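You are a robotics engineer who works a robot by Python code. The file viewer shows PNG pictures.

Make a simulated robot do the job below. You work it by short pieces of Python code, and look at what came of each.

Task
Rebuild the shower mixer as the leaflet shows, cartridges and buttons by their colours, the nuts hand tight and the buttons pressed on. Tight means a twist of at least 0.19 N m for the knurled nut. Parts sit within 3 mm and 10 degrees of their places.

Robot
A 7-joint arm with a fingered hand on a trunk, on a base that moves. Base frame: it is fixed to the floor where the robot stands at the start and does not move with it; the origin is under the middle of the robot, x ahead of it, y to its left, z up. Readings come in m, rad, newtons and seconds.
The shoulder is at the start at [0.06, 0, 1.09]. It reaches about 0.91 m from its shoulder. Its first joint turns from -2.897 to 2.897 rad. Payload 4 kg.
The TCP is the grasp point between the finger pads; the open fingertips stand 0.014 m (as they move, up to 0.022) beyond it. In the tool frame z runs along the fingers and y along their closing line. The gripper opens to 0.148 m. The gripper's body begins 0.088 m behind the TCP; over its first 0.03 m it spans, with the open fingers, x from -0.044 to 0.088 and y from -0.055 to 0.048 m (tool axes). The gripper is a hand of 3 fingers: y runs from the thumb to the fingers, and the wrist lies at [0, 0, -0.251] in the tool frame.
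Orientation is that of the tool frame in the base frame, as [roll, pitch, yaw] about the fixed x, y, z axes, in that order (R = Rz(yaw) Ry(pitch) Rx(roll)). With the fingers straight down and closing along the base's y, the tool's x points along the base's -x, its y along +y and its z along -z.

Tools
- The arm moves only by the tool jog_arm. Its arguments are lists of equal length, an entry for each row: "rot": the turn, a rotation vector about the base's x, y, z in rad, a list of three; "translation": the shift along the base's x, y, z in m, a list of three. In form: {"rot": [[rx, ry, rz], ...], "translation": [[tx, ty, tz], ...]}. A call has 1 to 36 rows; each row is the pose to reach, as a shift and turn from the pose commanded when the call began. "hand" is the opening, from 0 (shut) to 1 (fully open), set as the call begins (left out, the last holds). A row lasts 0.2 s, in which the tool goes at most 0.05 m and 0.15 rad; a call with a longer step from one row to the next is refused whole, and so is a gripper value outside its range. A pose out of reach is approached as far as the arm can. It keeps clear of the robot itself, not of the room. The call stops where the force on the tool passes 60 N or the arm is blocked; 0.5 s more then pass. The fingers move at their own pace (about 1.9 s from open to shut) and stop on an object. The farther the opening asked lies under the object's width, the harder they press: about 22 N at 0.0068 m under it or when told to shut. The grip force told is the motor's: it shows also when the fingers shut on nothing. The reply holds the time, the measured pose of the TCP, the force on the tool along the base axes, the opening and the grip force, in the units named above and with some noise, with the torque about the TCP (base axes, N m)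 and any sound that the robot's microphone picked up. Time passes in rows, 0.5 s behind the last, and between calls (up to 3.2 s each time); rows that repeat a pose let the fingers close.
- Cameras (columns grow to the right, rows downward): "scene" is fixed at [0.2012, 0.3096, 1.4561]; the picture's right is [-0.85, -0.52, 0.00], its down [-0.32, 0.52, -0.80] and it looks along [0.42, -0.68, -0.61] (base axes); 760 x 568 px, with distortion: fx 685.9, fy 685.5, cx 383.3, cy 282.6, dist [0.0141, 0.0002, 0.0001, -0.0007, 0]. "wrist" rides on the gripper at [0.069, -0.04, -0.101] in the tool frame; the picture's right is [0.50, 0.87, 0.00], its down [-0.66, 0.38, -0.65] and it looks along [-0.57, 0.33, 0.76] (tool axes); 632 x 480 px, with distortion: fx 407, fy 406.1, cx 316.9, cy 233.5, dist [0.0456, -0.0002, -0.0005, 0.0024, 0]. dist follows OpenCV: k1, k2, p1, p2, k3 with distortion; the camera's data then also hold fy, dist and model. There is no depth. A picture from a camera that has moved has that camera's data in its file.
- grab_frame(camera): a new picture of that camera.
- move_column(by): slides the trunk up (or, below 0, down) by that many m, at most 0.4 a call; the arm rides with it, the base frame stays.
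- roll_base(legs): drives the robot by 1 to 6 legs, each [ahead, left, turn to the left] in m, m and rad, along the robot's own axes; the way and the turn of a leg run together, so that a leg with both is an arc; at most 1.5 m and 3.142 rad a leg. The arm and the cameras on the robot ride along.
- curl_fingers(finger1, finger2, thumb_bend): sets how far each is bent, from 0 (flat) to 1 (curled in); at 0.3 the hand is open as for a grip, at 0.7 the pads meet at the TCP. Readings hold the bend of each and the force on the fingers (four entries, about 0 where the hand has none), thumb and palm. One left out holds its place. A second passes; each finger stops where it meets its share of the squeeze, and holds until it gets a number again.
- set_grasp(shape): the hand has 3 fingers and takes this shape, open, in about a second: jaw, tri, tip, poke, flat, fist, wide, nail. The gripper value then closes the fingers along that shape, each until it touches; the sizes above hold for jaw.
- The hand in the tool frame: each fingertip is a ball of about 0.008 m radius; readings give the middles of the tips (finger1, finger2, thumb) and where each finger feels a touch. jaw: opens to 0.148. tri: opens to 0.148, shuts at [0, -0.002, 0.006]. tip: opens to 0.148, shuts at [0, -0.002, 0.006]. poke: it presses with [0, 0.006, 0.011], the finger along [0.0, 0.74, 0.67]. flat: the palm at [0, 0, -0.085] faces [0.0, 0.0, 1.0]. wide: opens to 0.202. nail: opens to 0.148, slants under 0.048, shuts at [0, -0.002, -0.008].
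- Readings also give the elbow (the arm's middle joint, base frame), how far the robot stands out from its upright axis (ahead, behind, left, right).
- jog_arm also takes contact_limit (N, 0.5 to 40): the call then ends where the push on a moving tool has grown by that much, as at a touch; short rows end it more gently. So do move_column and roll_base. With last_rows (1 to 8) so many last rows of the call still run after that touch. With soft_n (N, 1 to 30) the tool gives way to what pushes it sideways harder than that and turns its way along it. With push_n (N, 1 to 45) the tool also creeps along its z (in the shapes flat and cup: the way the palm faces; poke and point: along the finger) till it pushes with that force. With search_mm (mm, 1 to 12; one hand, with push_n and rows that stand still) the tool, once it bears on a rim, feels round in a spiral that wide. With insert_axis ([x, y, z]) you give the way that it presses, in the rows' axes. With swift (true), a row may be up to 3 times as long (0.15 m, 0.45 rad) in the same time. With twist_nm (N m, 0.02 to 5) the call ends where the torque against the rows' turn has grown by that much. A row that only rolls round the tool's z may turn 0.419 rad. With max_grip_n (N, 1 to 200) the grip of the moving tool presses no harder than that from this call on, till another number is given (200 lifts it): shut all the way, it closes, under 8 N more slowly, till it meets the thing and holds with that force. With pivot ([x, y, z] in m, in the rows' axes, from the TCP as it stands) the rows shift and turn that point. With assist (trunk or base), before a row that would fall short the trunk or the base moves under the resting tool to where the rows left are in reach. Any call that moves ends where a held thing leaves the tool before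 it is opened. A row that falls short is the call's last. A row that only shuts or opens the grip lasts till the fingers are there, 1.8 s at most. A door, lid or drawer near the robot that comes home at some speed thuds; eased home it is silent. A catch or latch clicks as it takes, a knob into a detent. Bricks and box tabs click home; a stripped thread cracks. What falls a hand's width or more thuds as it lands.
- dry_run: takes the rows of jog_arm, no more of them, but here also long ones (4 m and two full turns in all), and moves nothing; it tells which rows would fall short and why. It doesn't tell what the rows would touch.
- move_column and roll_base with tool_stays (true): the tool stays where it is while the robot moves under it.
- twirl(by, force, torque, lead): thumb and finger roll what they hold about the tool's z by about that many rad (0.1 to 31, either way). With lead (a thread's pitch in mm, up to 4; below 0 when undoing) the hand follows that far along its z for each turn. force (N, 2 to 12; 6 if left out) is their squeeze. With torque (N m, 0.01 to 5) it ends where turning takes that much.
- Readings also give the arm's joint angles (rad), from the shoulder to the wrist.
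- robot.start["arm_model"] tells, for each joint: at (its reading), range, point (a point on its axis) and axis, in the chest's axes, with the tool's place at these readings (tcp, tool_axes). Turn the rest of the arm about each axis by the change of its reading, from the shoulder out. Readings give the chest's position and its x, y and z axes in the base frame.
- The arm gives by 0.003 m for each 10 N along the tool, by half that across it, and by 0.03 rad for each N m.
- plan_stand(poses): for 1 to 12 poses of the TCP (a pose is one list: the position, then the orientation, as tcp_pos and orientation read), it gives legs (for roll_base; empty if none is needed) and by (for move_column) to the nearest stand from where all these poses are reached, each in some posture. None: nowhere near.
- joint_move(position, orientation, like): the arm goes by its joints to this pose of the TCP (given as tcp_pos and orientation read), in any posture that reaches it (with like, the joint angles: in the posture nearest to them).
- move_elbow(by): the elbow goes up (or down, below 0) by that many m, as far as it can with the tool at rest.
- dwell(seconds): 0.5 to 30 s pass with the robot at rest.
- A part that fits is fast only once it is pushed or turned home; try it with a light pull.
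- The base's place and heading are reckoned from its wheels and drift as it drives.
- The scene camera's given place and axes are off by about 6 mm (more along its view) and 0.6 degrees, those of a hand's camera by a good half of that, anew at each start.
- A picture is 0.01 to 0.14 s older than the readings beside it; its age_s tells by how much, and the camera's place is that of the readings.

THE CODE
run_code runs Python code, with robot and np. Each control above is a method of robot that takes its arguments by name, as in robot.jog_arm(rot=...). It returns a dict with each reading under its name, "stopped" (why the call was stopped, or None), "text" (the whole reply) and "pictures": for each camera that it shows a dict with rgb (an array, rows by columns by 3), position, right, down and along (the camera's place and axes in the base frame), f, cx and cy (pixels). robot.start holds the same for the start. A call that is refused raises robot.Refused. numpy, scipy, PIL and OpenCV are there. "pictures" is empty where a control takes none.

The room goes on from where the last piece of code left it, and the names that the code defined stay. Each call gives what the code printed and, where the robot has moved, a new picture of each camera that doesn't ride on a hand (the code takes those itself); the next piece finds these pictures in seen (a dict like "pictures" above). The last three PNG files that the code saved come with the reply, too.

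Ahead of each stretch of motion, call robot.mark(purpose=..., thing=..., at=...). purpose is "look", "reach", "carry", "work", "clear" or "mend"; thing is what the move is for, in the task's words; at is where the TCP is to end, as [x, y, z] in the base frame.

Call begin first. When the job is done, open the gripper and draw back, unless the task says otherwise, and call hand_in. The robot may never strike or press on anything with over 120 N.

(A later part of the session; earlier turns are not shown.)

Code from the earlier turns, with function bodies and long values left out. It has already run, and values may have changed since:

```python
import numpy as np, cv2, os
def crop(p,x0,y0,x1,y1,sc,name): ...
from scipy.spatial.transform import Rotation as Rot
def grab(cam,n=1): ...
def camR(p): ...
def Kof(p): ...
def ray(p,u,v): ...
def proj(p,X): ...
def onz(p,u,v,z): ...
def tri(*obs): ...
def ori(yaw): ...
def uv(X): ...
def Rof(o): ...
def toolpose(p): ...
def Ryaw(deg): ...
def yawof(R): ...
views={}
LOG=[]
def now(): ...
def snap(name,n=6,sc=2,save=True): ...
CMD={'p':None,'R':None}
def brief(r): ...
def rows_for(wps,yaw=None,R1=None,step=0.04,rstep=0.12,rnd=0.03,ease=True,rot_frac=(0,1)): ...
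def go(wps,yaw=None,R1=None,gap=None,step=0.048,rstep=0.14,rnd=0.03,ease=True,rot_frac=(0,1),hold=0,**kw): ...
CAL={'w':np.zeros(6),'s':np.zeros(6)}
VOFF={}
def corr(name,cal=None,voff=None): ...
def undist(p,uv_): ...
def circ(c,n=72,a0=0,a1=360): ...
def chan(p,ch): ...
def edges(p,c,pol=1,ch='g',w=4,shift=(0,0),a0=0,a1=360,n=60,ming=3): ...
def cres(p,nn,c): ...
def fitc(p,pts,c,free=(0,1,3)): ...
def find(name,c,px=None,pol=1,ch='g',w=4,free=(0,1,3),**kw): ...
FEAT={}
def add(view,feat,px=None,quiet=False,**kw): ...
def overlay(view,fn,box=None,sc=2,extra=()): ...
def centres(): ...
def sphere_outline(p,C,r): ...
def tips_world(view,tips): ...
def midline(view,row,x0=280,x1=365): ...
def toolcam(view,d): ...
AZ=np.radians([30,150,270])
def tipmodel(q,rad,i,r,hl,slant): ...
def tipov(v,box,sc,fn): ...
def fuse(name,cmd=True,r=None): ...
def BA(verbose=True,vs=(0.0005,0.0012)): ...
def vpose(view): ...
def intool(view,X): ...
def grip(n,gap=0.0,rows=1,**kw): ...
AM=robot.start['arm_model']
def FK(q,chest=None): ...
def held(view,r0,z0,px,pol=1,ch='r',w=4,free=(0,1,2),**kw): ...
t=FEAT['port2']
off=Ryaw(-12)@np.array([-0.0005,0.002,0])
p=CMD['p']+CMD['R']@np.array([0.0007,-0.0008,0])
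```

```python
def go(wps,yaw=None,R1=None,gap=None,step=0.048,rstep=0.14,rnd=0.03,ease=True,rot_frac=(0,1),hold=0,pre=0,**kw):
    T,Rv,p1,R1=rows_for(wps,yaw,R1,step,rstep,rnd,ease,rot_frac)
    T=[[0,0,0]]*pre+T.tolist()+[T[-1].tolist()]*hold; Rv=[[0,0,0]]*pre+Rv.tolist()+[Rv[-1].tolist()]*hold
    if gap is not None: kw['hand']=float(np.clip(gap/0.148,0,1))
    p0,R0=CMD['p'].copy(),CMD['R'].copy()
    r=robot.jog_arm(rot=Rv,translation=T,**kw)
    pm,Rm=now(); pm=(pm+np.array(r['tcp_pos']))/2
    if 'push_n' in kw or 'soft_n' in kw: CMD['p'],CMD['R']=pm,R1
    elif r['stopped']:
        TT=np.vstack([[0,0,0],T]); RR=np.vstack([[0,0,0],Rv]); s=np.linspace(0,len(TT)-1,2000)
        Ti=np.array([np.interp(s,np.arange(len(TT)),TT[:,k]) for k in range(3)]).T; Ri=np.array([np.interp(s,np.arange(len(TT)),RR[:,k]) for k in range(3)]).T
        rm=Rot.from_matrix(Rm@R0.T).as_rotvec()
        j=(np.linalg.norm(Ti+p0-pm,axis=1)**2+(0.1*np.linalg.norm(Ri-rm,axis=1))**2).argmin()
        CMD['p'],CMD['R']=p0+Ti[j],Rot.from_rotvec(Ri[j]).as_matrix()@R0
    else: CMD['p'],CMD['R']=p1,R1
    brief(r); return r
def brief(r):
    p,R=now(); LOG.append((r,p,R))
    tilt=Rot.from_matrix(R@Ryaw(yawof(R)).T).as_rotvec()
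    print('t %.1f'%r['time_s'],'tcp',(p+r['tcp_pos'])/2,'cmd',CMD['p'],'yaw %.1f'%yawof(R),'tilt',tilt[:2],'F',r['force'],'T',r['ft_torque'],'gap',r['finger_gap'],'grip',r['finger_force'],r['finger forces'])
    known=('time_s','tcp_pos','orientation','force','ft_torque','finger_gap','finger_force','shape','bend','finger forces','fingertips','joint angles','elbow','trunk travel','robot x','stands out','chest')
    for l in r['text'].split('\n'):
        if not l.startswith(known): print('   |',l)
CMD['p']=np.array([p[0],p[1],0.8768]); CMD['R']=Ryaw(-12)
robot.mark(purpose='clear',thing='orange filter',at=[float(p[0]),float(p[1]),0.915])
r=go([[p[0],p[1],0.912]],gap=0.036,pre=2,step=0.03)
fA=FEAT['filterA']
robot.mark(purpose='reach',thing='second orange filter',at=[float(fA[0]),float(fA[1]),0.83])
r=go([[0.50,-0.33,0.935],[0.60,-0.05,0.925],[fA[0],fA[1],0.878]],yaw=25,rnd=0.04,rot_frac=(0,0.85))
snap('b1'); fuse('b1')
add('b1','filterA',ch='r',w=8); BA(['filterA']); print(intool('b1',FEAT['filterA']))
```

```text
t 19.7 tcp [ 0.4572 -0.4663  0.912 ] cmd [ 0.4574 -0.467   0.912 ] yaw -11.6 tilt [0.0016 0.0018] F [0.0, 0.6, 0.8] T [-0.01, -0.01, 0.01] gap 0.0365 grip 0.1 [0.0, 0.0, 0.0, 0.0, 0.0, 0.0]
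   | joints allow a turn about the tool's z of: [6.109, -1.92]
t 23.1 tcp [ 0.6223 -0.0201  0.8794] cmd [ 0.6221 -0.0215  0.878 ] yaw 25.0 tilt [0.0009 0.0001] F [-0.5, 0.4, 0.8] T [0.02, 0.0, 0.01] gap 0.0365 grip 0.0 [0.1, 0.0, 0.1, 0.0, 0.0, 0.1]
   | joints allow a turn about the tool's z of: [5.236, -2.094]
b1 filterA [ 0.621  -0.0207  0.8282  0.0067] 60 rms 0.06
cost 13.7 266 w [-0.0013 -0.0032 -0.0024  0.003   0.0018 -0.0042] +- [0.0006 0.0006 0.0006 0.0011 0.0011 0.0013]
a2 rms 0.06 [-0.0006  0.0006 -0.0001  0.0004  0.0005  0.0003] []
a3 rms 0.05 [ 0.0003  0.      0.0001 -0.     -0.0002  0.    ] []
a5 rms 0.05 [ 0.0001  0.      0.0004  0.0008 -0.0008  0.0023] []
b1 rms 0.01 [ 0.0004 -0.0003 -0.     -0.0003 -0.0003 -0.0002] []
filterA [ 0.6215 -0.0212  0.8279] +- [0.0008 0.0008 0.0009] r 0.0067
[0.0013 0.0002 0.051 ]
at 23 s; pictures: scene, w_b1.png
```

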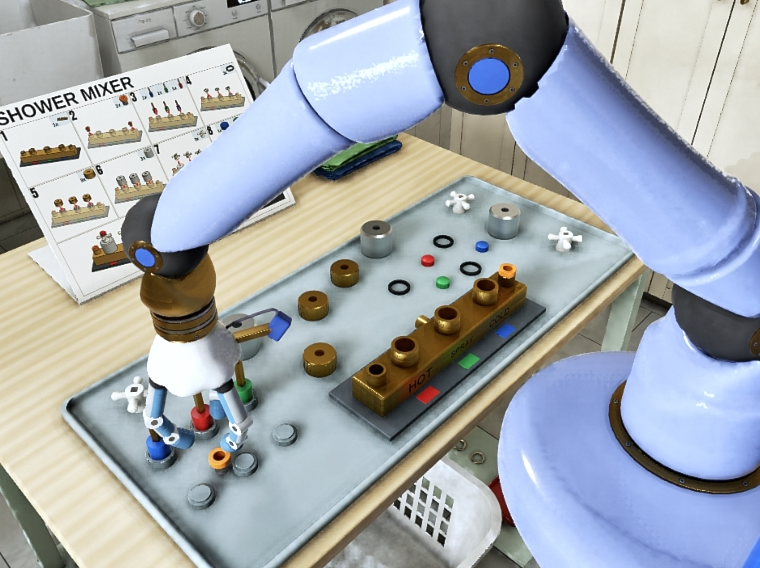

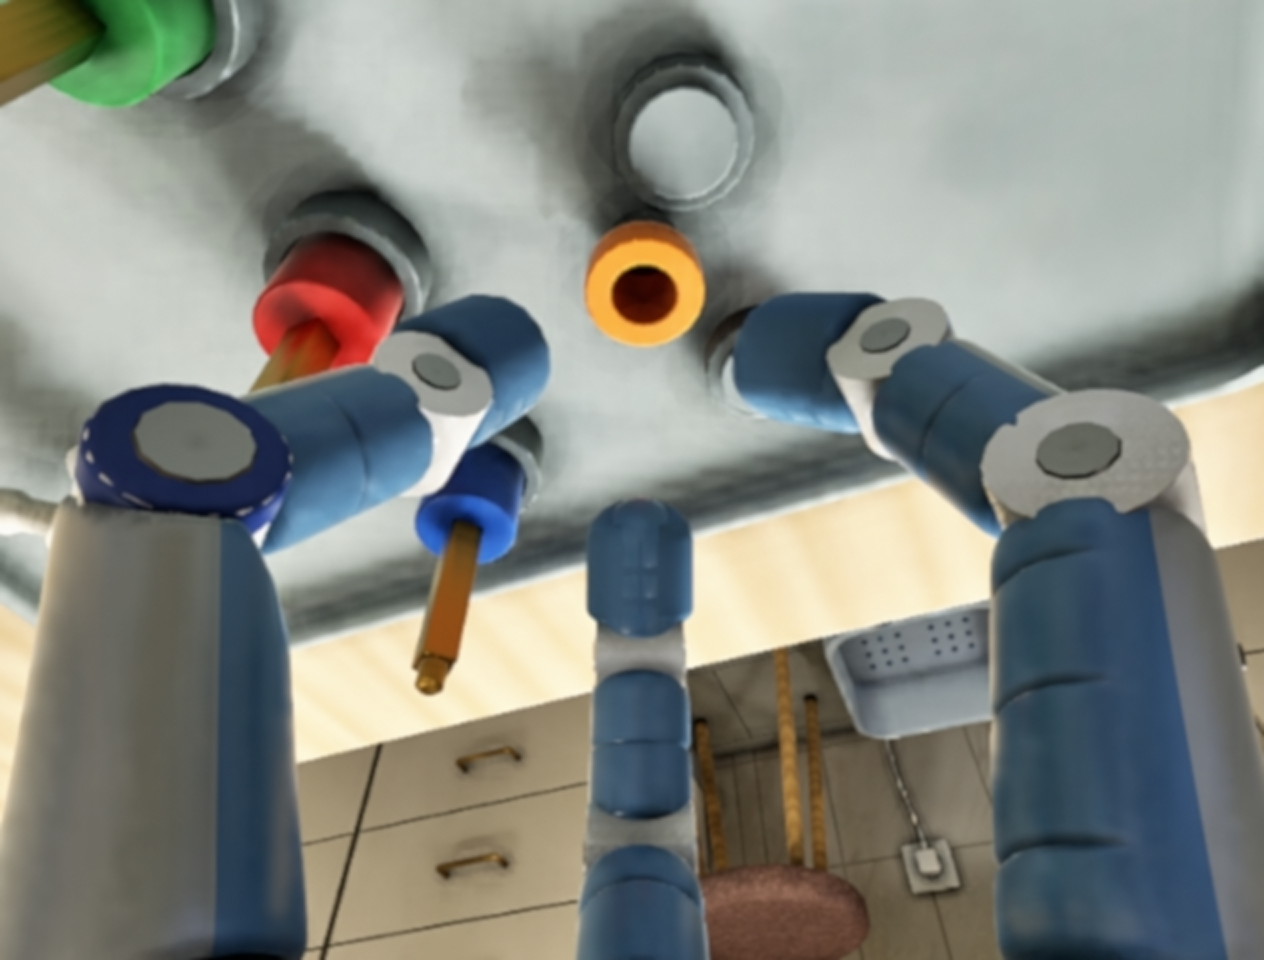

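```python
crop(views['b1'],100,80,300,360,5,'a.png')
crop(views['a1'],420,320,540,440,8,'b.png')
crop(views['W1'],450,325,550,410,10,'c.png')
def T(*obs): return tri(*[(corr(v),u,w) for v,u,w in obs])
print('blue tip',T(('S',148.7,413),('b1',214.5,341)))
print('blue top',T(('S',156,441.5),('b1',233,261)))
print('red top',T(('S',201.5,411.5),('b1',157,165)))
print('green tip',T(('S',236.5,358),('a1',478.5,405),('W2',528,363),('W1',488,388)))
print('red tip',T(('S',194.5,385),('a1',509,424),('W1',515,396.5)))
```

```text
blue tip (array([0.6917, 0.0027, 0.8815]), [0.00023665366504835935, 0.00023665366504827966])
blue top (array([0.6927, 0.0036, 0.8337]), [0.00037079384622193694, 0.00037079384622173934])
red top (array([ 0.6783, -0.0561,  0.8359]), [0.00014393983692014074, 0.0001439398369200873])
green tip (array([ 0.6657, -0.1145,  0.8814]), [0.0006569001116094301, 0.0006393786125478796, 0.0011650640391030805, 0.0011742571289008314])
red tip (array([ 0.6787, -0.0555,  0.8808]), [0.00023382678685960533, 0.0008340230564095563, 0.0010403268347407221])
at 23 s; pictures: a.png, b.png, c.png
```

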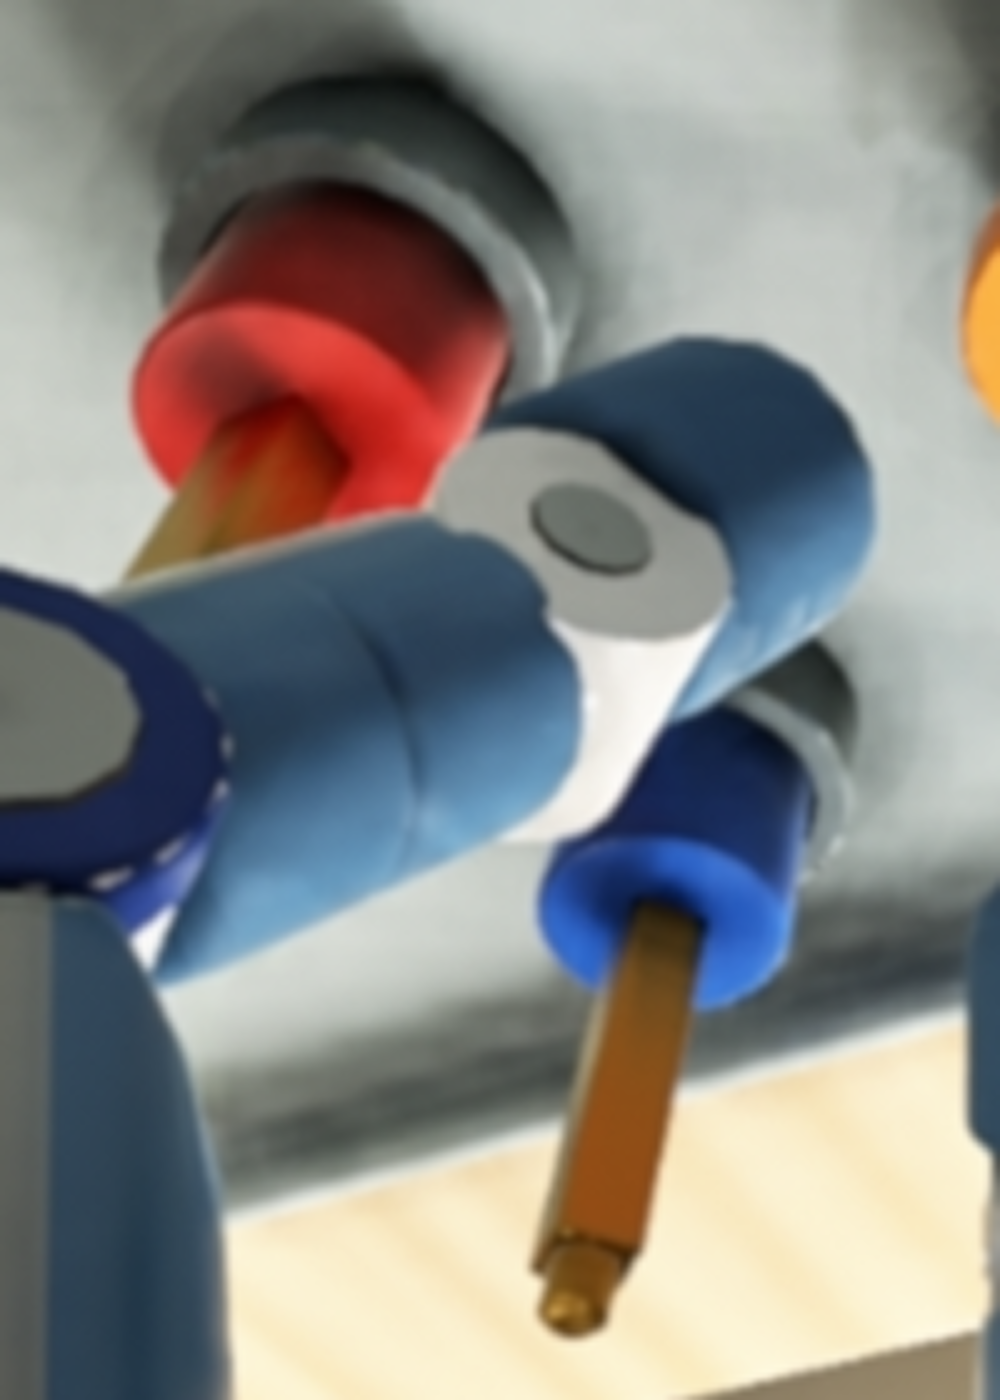

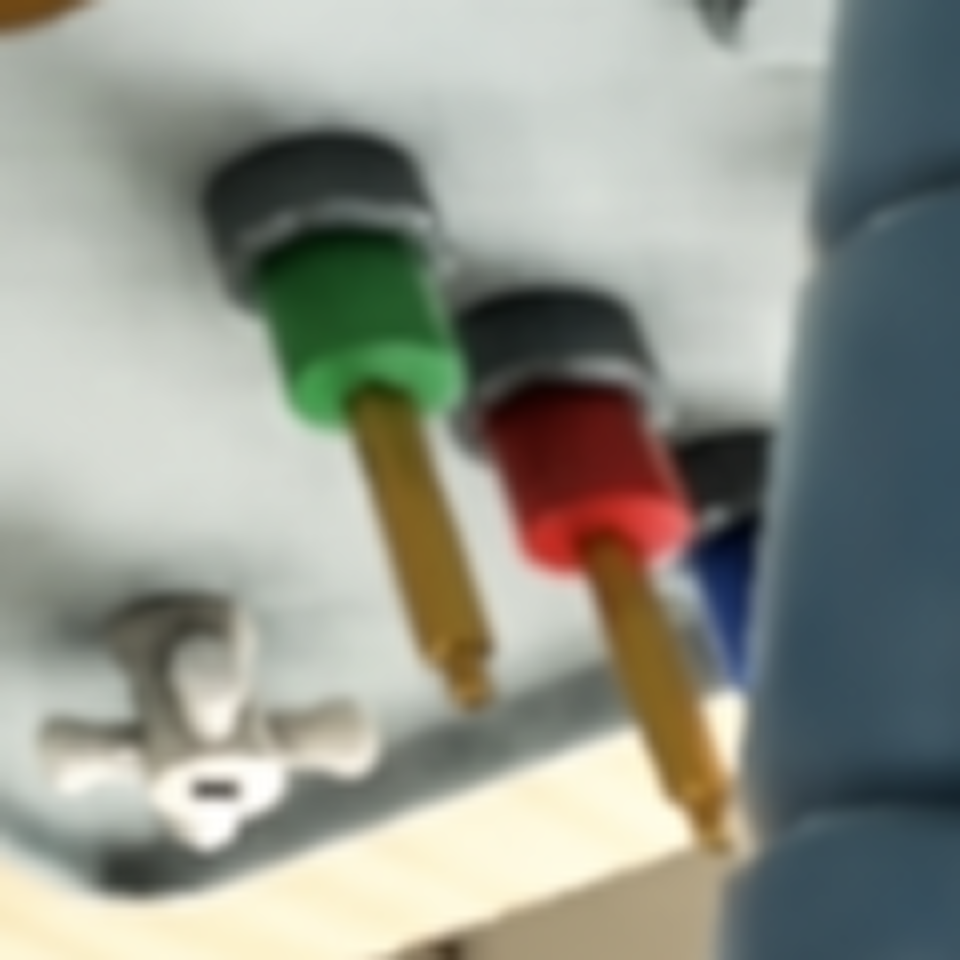

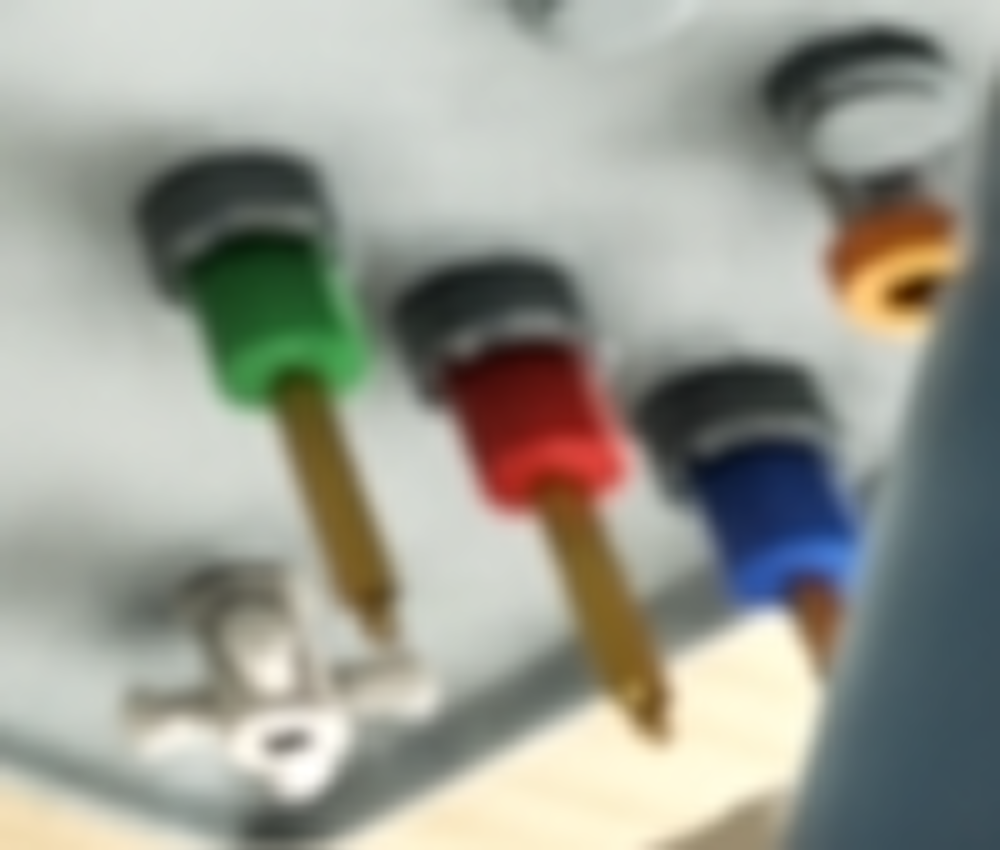

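```python
e=intool('b1',FEAT['filterA']); p=CMD['p']+CMD['R']@np.array([e[0]+0.0005,e[1]-0.0012,0])
r=go([[p[0],p[1],0.858],[p[0],p[1],0.8305]],step=0.016,rnd=0.01)
snap('b2',save=False); print(held('b2',0.0068,0.003,(322,222)))
r=grip(8)
assert 0.018<r['finger_gap']<0.026
t=FEAT['port1']
robot.mark(purpose='carry',thing='second orange filter',at=[float(t[0]),float(t[1]),0.877])
off=Ryaw(38)@np.array([-0.0008,0.0018,0])
r=go([[p[0],p[1],0.905],[t[0]-off[0],t[1]-off[1],0.93]],yaw=38,rot_frac=(0.3,1),rnd=0.04)
snap('b3'); fuse('b3')
add('b3','port1',ch='r',w=6)
print(held('b3',0.0068,0.003,(325,226))); print(held('b3',0.0124,0.002,(325,226),pol=-1,ch='rb',a0=60,a1=240,free=(0,1)))
BA(['port1']); print(intool('b3',FEAT['port1']))
```

```text
t 24.2 tcp [ 0.6204 -0.0217  0.8304] cmd [ 0.6209 -0.0231  0.8305] yaw 25.1 tilt [-0.0018  0.0007] F [0.2, -0.6, 0.0] T [0.03, -0.01, 0.03] gap 0.0365 grip 0.0 [0.1, 0.0, 0.0, 0.0, 0.0, 0.1]
   | joints allow a turn about the tool's z of: [5.236, -2.269]
(array([-0.001 ,  0.0006,  0.0027,  0.0068]), 60, 0.09)
t 25.5 tcp [ 0.6204 -0.0217  0.8306] cmd [ 0.6209 -0.0231  0.8305] yaw 25.1 tilt [-0.0013 -0.0003] F [0.1, 1.0, 1.1] T [-0.04, 0.04, 0.01] gap 0.0214 grip 7.8 [6.6, 6.6, 0.1, 0.1, 6.7, 0.1]
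   | mean force: [0.17, -0.11, 0.25]
   | touch: [[0.0105, 0.0058, 0.0055], [-0.0121, 0.0057, 0.0059], [-0.0016, -0.0115, 0.0054]]
   | joints allow a turn about the tool's z of: [5.236, -2.269]
[[0.0151, 0.0094, 0.0063], [-0.0156, 0.0091, 0.006], [-0.0004, -0.017, 0.0061]]
t 27.6 tcp [ 0.5198 -0.1982  0.9297] cmd [ 0.5196 -0.1989  0.93  ] yaw 38.0 tilt [-0.0023 -0.0022] F [-0.4, -0.6, 0.3] T [0.04, 0.01, 0.0] gap 0.0215 grip 7.9 [6.5, 6.9, 0.1, 0.0, 6.6, 0.0]
   | touch: [[0.0112, 0.0061, 0.0042], [-0.0104, 0.0064, 0.0054], [-0.0011, -0.0123, 0.005]]
   | joints allow a turn about the tool's z of: [6.109, -0.873]
b3 port1 [ 0.5181 -0.1976  0.8673  0.0089] 60 rms 0.09
(array([-0.0021,  0.0014,  0.0031,  0.0068]), 60, 0.09)
(array([-0.001 ,  0.0007,  0.002 ,  0.0124]), 60, 0.37)
cost 14.8 274 w [-0.0016 -0.0032 -0.0025  0.0028  0.0016 -0.0045] +- [0.0006 0.0006 0.0006 0.0011 0.0011 0.0013]
a3 rms 0.06 [ 0.0002 -0.      0.0001 -0.0001 -0.0002  0.0001] []
a5 rms 0.05 [ 0.0001 -0.      0.0004  0.0008 -0.0008  0.0023] []
b1 rms 0.01 [ 0.0002 -0.0004 -0.0001 -0.0004 -0.0001 -0.0002] []
b3 rms 0.02 [ 0.0004  0.0002  0.0002  0.0003 -0.0004 -0.0001] []
port1 [ 0.5189 -0.1975  0.8673] +- [0.0007 0.0007 0.0009] r 0.0087
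[0.0006 0.0014 0.0627]
at 28 s; pictures: scene, w_b3.png
```

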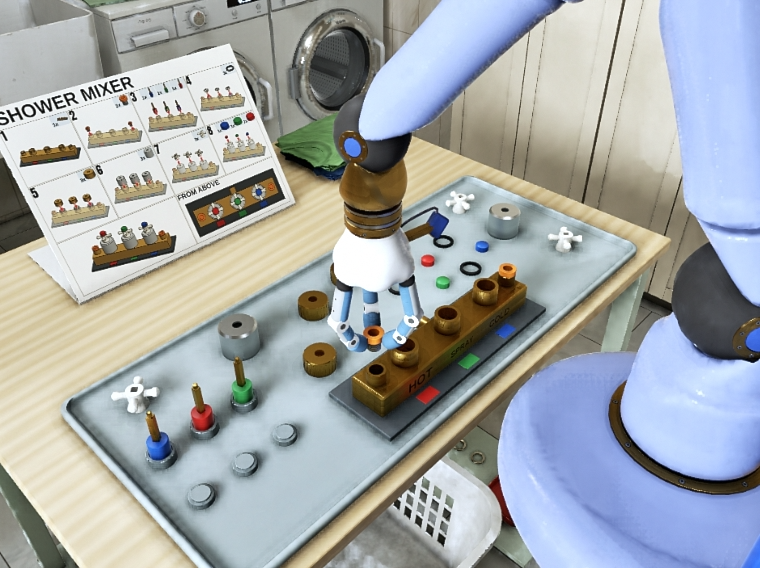

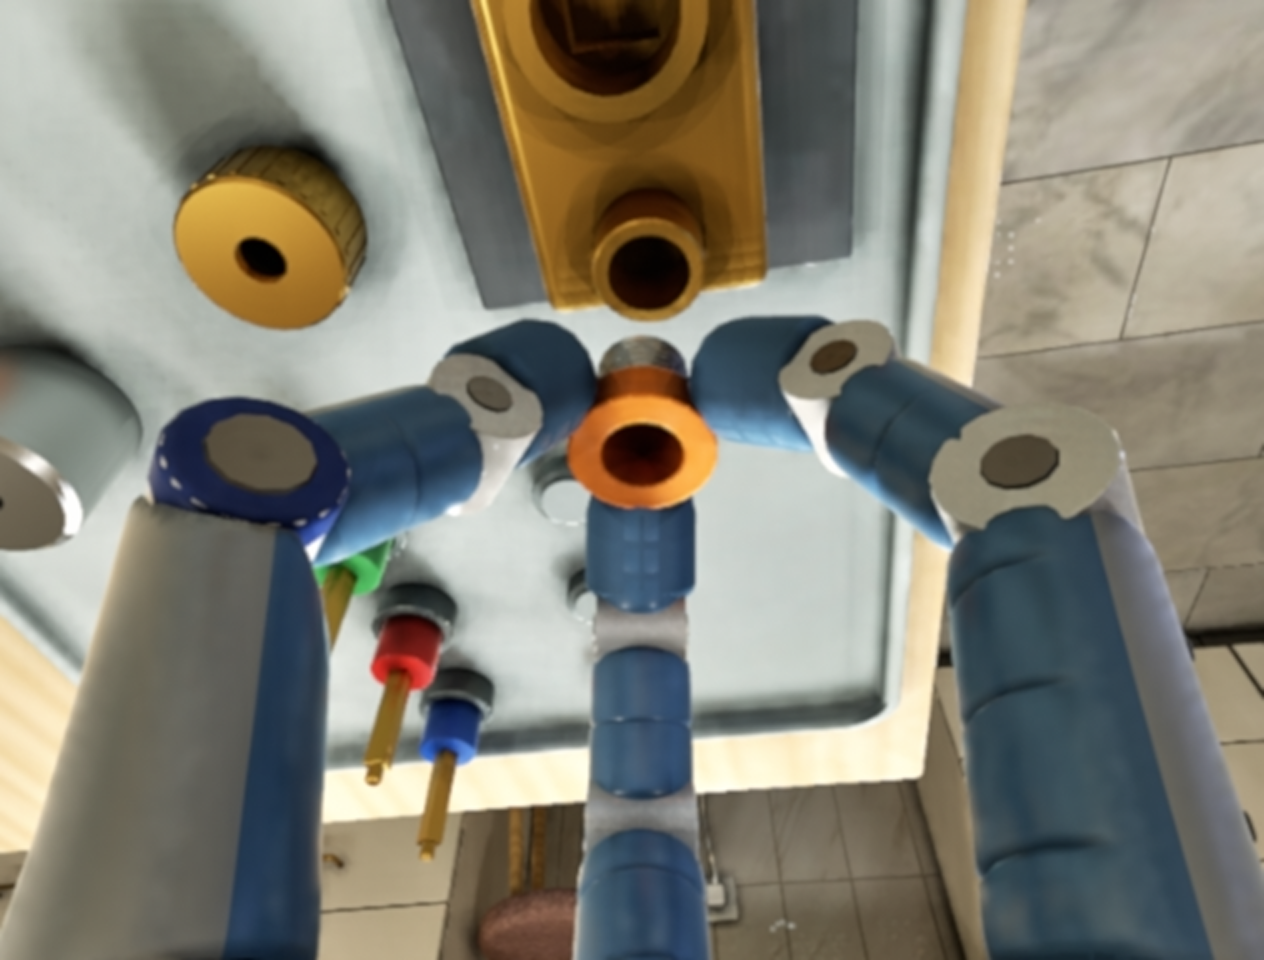

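```python
add('b3','nut1',ch='r',w=5); BA(['port1'])
h=held('b3',0.0068,0.0027,(321,226),free=(0,1,3)); print(h); e=intool('b3',FEAT['port1'])-h[0][:3]; print(e)
p=CMD['p']+CMD['R']@np.array([e[0],e[1],0])
r=go([[p[0],p[1],0.900]],step=0.02)
r=go([[p[0],p[1],0.874]],step=0.004,ease=False,contact_limit=4)
snap('b4'); fuse('b4',False)
im=views['b3']['rgb'].astype(float)/255
crop((np.clip(im*2.5,0,1)**0.7*255).astype(np.uint8),230,0,390,100,7,'a.png')
```

```text
b3 nut1 [ 0.6217 -0.22    0.8271  0.0063] 54 rms 0.22
cost 15.1 276 w [-0.0016 -0.0033 -0.0025  0.003   0.0015 -0.0045] +- [0.0006 0.0006 0.0006 0.0011 0.0011 0.0013]
a3 rms 0.06 [ 0.0002 -0.      0.0001 -0.0001 -0.0002  0.0001] []
a5 rms 0.05 [ 0.0001 -0.      0.0004  0.0008 -0.0007  0.0023] []
b1 rms 0.01 [ 0.0002 -0.0004 -0.0001 -0.0003 -0.0002 -0.0002] []
b3 rms 0.08 [ 0.0004  0.0001  0.0003  0.0002 -0.0006 -0.0002] []
port1 [ 0.519  -0.1975  0.8671] +- [0.0006 0.0006 0.0008] r 0.0087
(array([-0.0018,  0.0009,  0.0027,  0.0068]), 60, 0.09)
[0.0023 0.0006 0.0604]
t 28.5 tcp [ 0.5164 -0.2     0.8999] cmd [ 0.5174 -0.1998  0.9   ] yaw 37.9 tilt [-0.0051  0.001 ] F [0.2, -0.1, 0.2] T [0.03, -0.03, 0.0] gap 0.0223 grip 7.9 [6.4, 7.5, 0.0, 0.1, 7.1, 0.1]
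   | touch: [[0.0109, 0.0058, 0.0049], [-0.0114, 0.006, 0.0054], [-0.0007, -0.0118, 0.0053]]
   | joints allow a turn about the tool's z of: [6.109, -1.92]
t 30.7 tcp [ 0.5176 -0.1985  0.8767] cmd [ 0.5174 -0.1998  0.8767] yaw 37.9 tilt [-0.0012 -0.0022] F [1.0, 0.2, 3.0] T [0.02, -0.03, 0.02] gap 0.0239 grip 8.0 [6.2, 7.8, 0.0, 0.0, 7.5, 0.0]
   | touch: [[0.0111, 0.0063, 0.0056], [-0.0121, 0.0065, 0.0046], [-0.0012, -0.0117, 0.005]]
   | joints allow a turn about the tool's z of: [6.109, -1.92]
   | stopped in row 7: the force on the tool changed by as much as was asked; the commanded pose now lies on the row's line, as far along as the tool got
at 31 s; pictures: scene, w_b4.png, a.png
```

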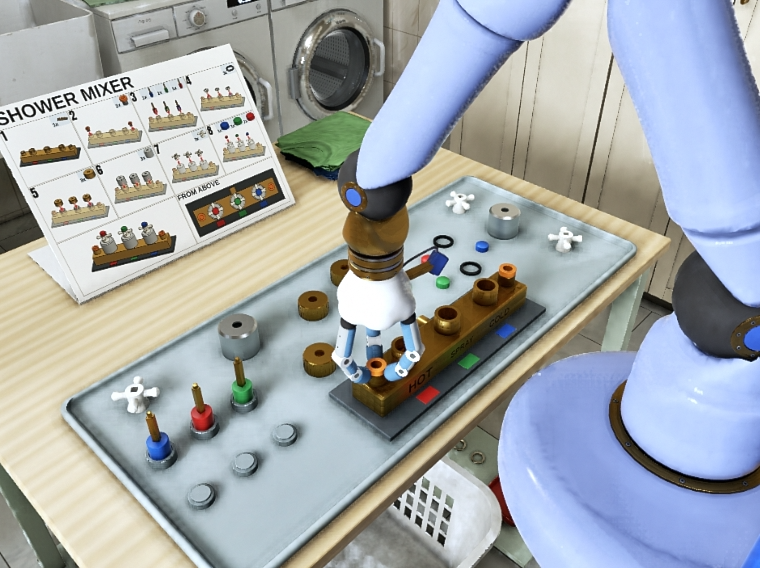

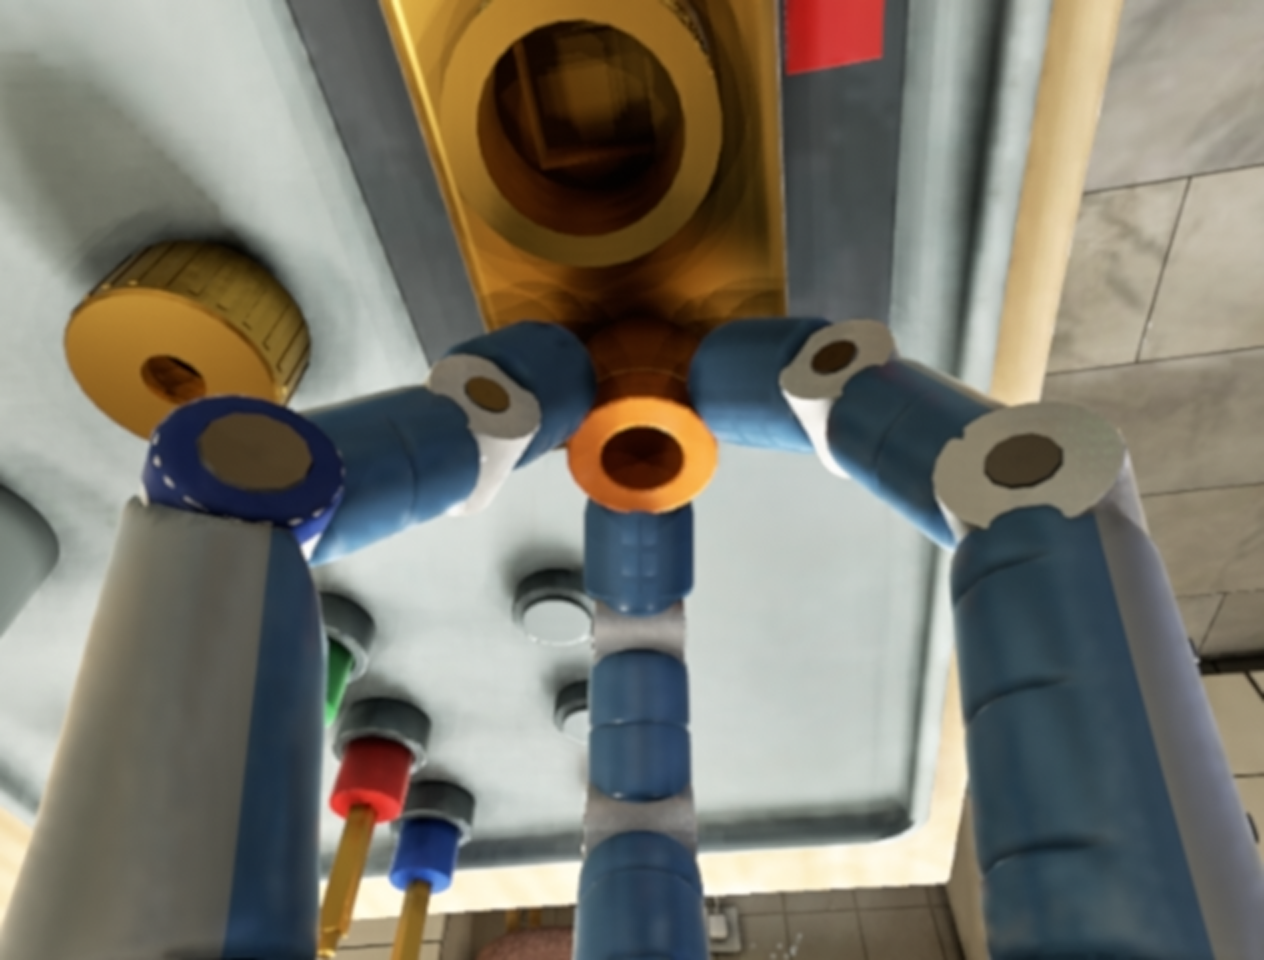

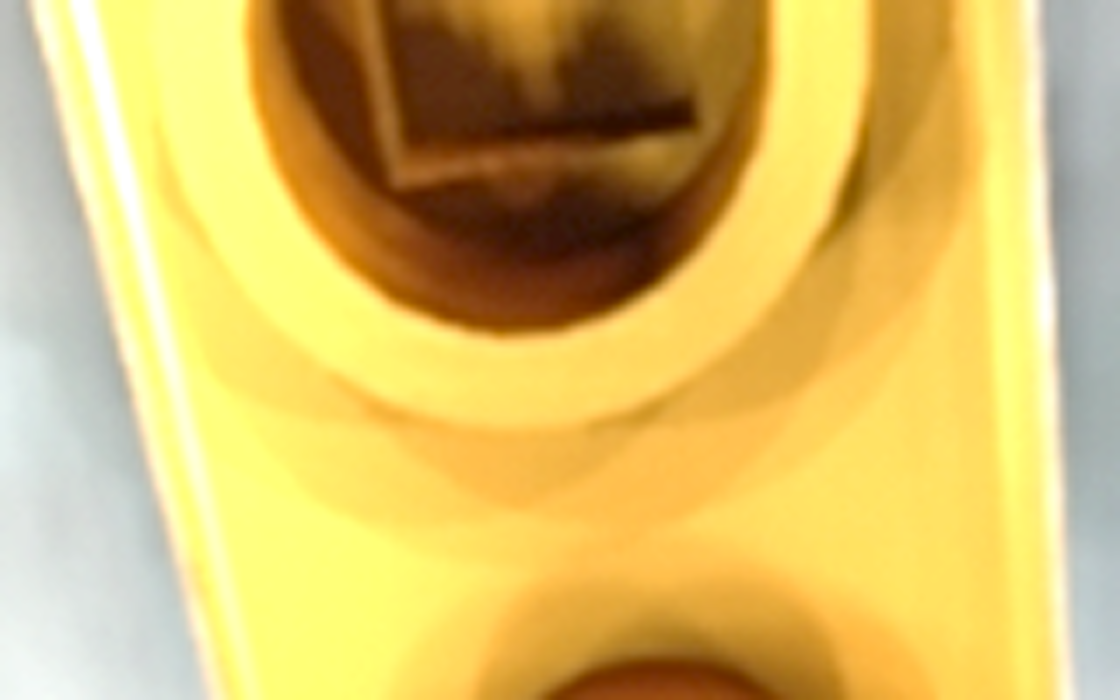

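```python
p4=snap('b4',16,save=False); fuse('b4',False)
add('b4','hot',ch='r',w=6); BA(['hot','spray','cold'])
im=p4['rgb'].astype(float)/255
views['b4g']=dict(views['b4']); views['b4g']['rgb']=(np.clip(im*2.5,0,1)**0.7*255).astype(np.uint8); VOFF['b4g']=VOFF['b4']
H=FEAT['hot'][:3]
bd=FEAT['port1'][:3]-FEAT['port2'][:3]; BANG=np.degrees(np.arctan2(bd[1],bd[0]))-90; print('body angle',BANG)
def square(c,z,half,deg):
    a=np.radians(deg+45+90*np.arange(4)); return np.c_[c[0]+half*2**.5*np.cos(a),c[1]+half*2**.5*np.sin(a),np.full(4,z)]
overlay('b4g','a.png',(210,0,370,140),7,extra=[np.r_[H[:2],H[2]-0.018,0.0127],square(H,H[2]-0.018,0.008,BANG),square(H,H[2]-0.025,0.008,BANG)])
crop(views['b4g'],210,0,370,140,7,'b.png')
crop(views['b3'],150,270,270,440,7,'c.png')
print(find('b4',np.r_[H,0.0175],pol=0,ch='r',a0=0,a1=150,free=(3,))[0])
```

```text
b4 hot [ 0.5069 -0.2468  0.873   0.0129] 60 rms 0.15
cost 17.8 284 w [-0.0015 -0.0036 -0.0028  0.0032  0.0017 -0.0042] +- [0.0005 0.0007 0.0006 0.0011 0.0011 0.0013]
a5 rms 0.05 [ 0.     -0.      0.0004  0.0008 -0.0007  0.0023] []
b1 rms 0.01 [ 0.0002 -0.0002 -0.     -0.0002 -0.0001 -0.0001] []
b3 rms 0.05 [ 0.0003  0.0005  0.0004  0.0005 -0.0004 -0.0001] []
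b4 rms 0.05 [ 0.0004 -0.0009 -0.0001 -0.0004 -0.0002 -0.0001] []
hot [ 0.5071 -0.2482  0.8729] +- [0.0006 0.0006 0.0009] r 0.0125
spray [ 0.4885 -0.3312  0.8729] +- [0.0006 0.0006 0.0009] r 0.0123
cold [ 0.4698 -0.4142  0.8729] +- [0.0006 0.0006 0.0009] r 0.0125
body angle -12.690508653855957
[ 0.5071 -0.2482  0.8729  0.0174]
at 31 s; pictures: a.png, b.png, c.png
```

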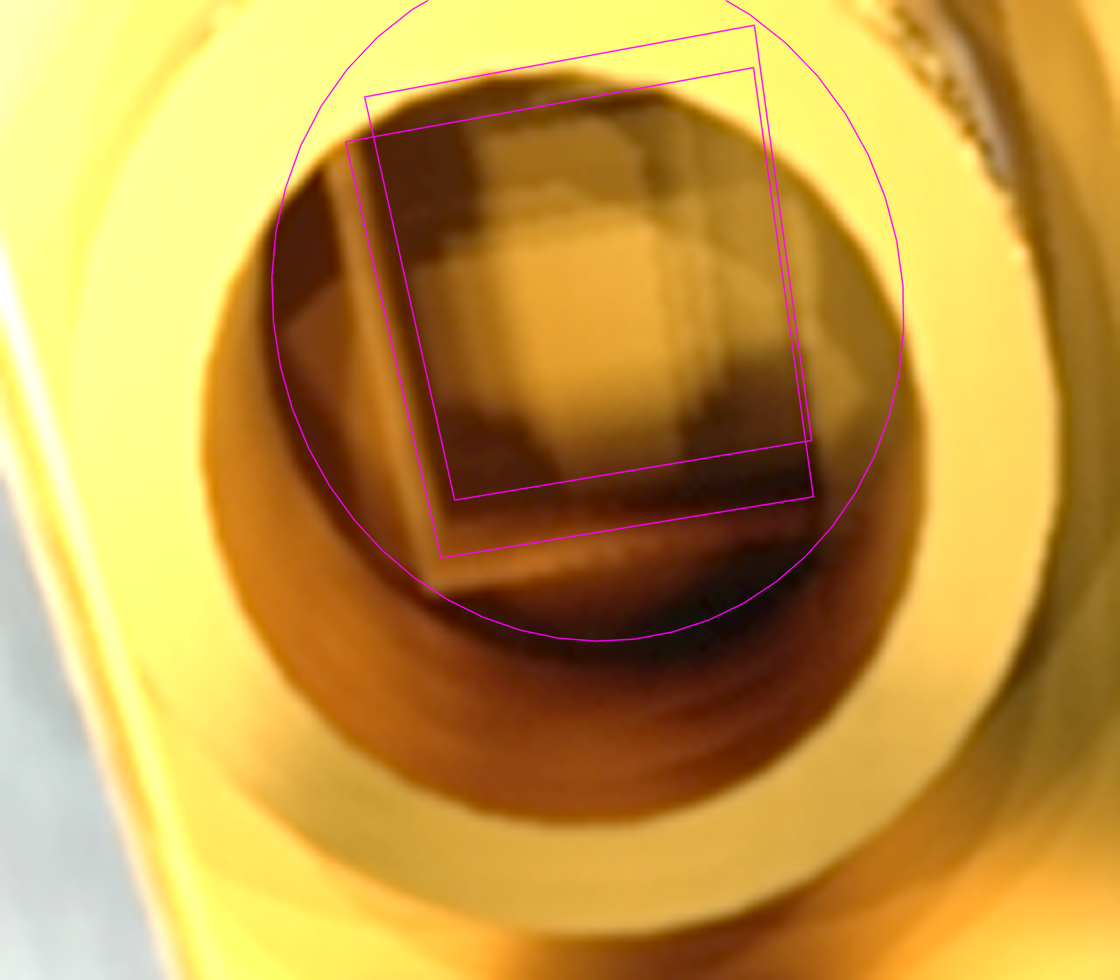

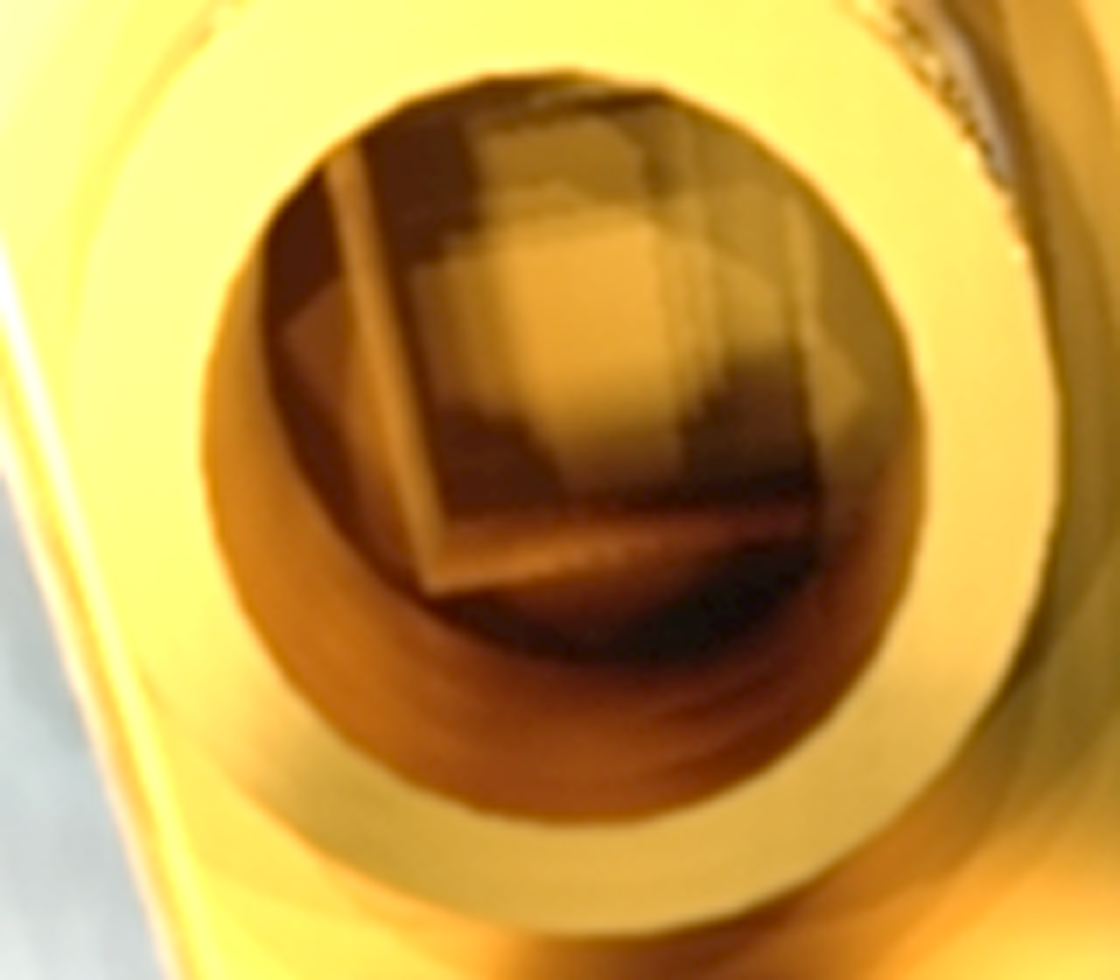

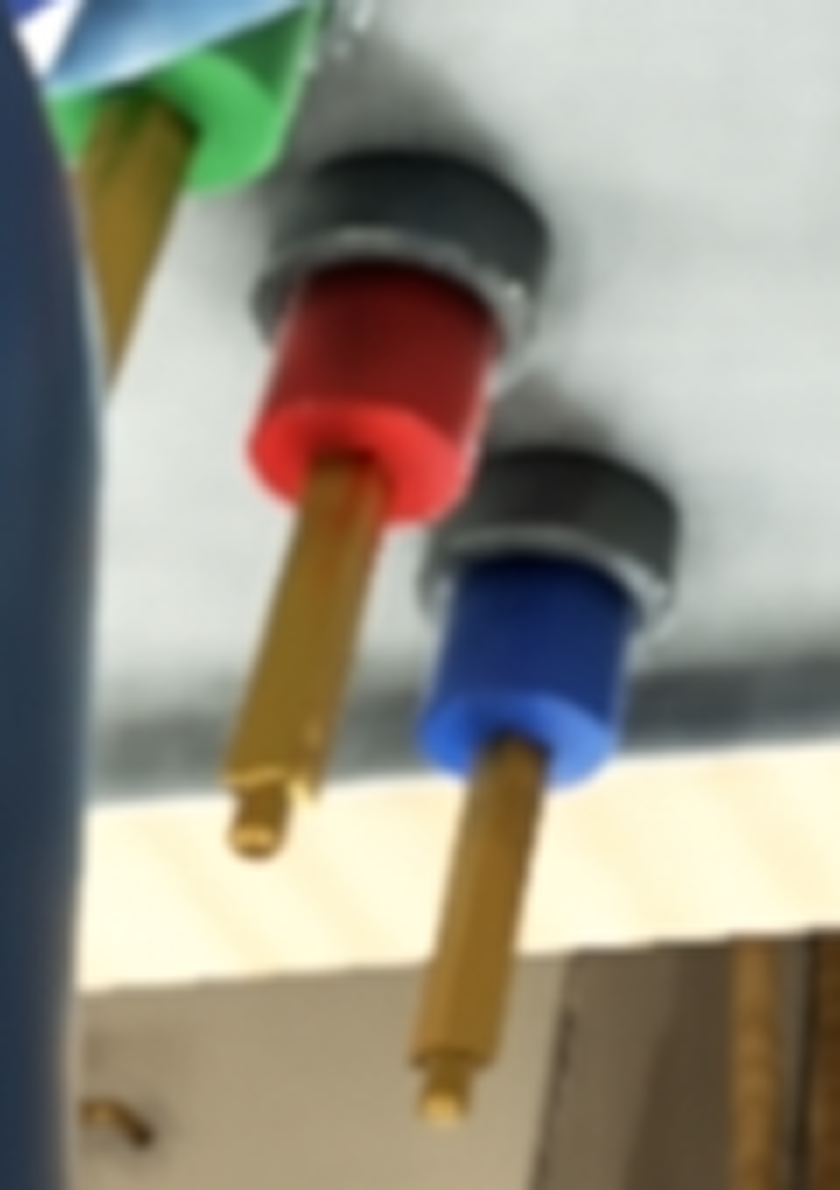

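```python
FEAT['cR']=np.array([0.6785,-0.056,0.835,0.012]); FEAT['cB']=np.array([0.692,0.003,0.835,0.012]); FEAT['cG']=np.array([0.6657,-0.1145,0.835,0.012])
q=corr('b1')
print('red',[onz(q,u-.4,v-.4,0.835)[:2] for u,v in [(144,165),(159.4,159.4),(170,174)]])
a=np.array([onz(q,u-.4,v-.4,0.835)[:2] for u,v in [(144,165),(159.4,159.4),(170,174)]]); dd=np.diff(a,axis=0); print(np.degrees(np.arctan2(dd[:,1],dd[:,0]))%90,np.linalg.norm(dd,axis=1))
a=np.array([onz(q,u-.4,v-.4,0.875)[:2] for u,v in [(206.6,334.5),(211,326.5),(228.5,330.5)]]); dd=np.diff(a,axis=0); print('blue',np.degrees(np.arctan2(dd[:,1],dd[:,0]))%90,np.linalg.norm(dd,axis=1))
def prism(c,z0,z1,half,deg):
    A=square(c,z0,half,deg); B=square(c,z1,half,deg); return [A,B]+[np.array([A[i],B[i]]) for i in range(4)]
ex=[FEAT['cR'],FEAT['cB'],FEAT['cG']]
overlay('b1','a.png',(0,0,300,360),3.5,extra=ex)
overlay('S','b.png',(130,345,270,480),9,extra=ex)
overlay('b4','c.png',(150,330,260,480),7,extra=ex)
# knuckles of finger 1 (near-side pins) in the tool frame
e=np.array([np.cos(AZ[0]),np.sin(AZ[0]),0]); lat=np.array([e[1],-e[0],0])
for v,pp in (('a4',[(420.5,176),(514.5,229)]),('a2',[(442,167),(539,225)]),('a1',[(490,150),(587,220)]),('W2',[(614,110)])):
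    q=toolcam(v,CAL['w'])
    for u_ in pp:
        o,d_=ray(q,*u_); X=o+d_*(0.0105-o@lat)/(d_@lat); print(v,round(X@e,4),round(X[2],4))
```

```text
red [array([ 0.683 , -0.0595]), array([ 0.6758, -0.0578]), array([ 0.6776, -0.0507])]
[76.2887 76.0317] [0.0074 0.0073]
blue [28.5676 33.2883] [0.0062 0.0075]
a4 0.0355 -0.0103
a4 0.0486 -0.0395
a2 0.0412 -0.0105
a2 0.0526 -0.0407
a1 0.0526 -0.0121
a1 0.0594 -0.0434
W2 0.0763 -0.0169
at 31 s; pictures: a.png, b.png, c.png
```

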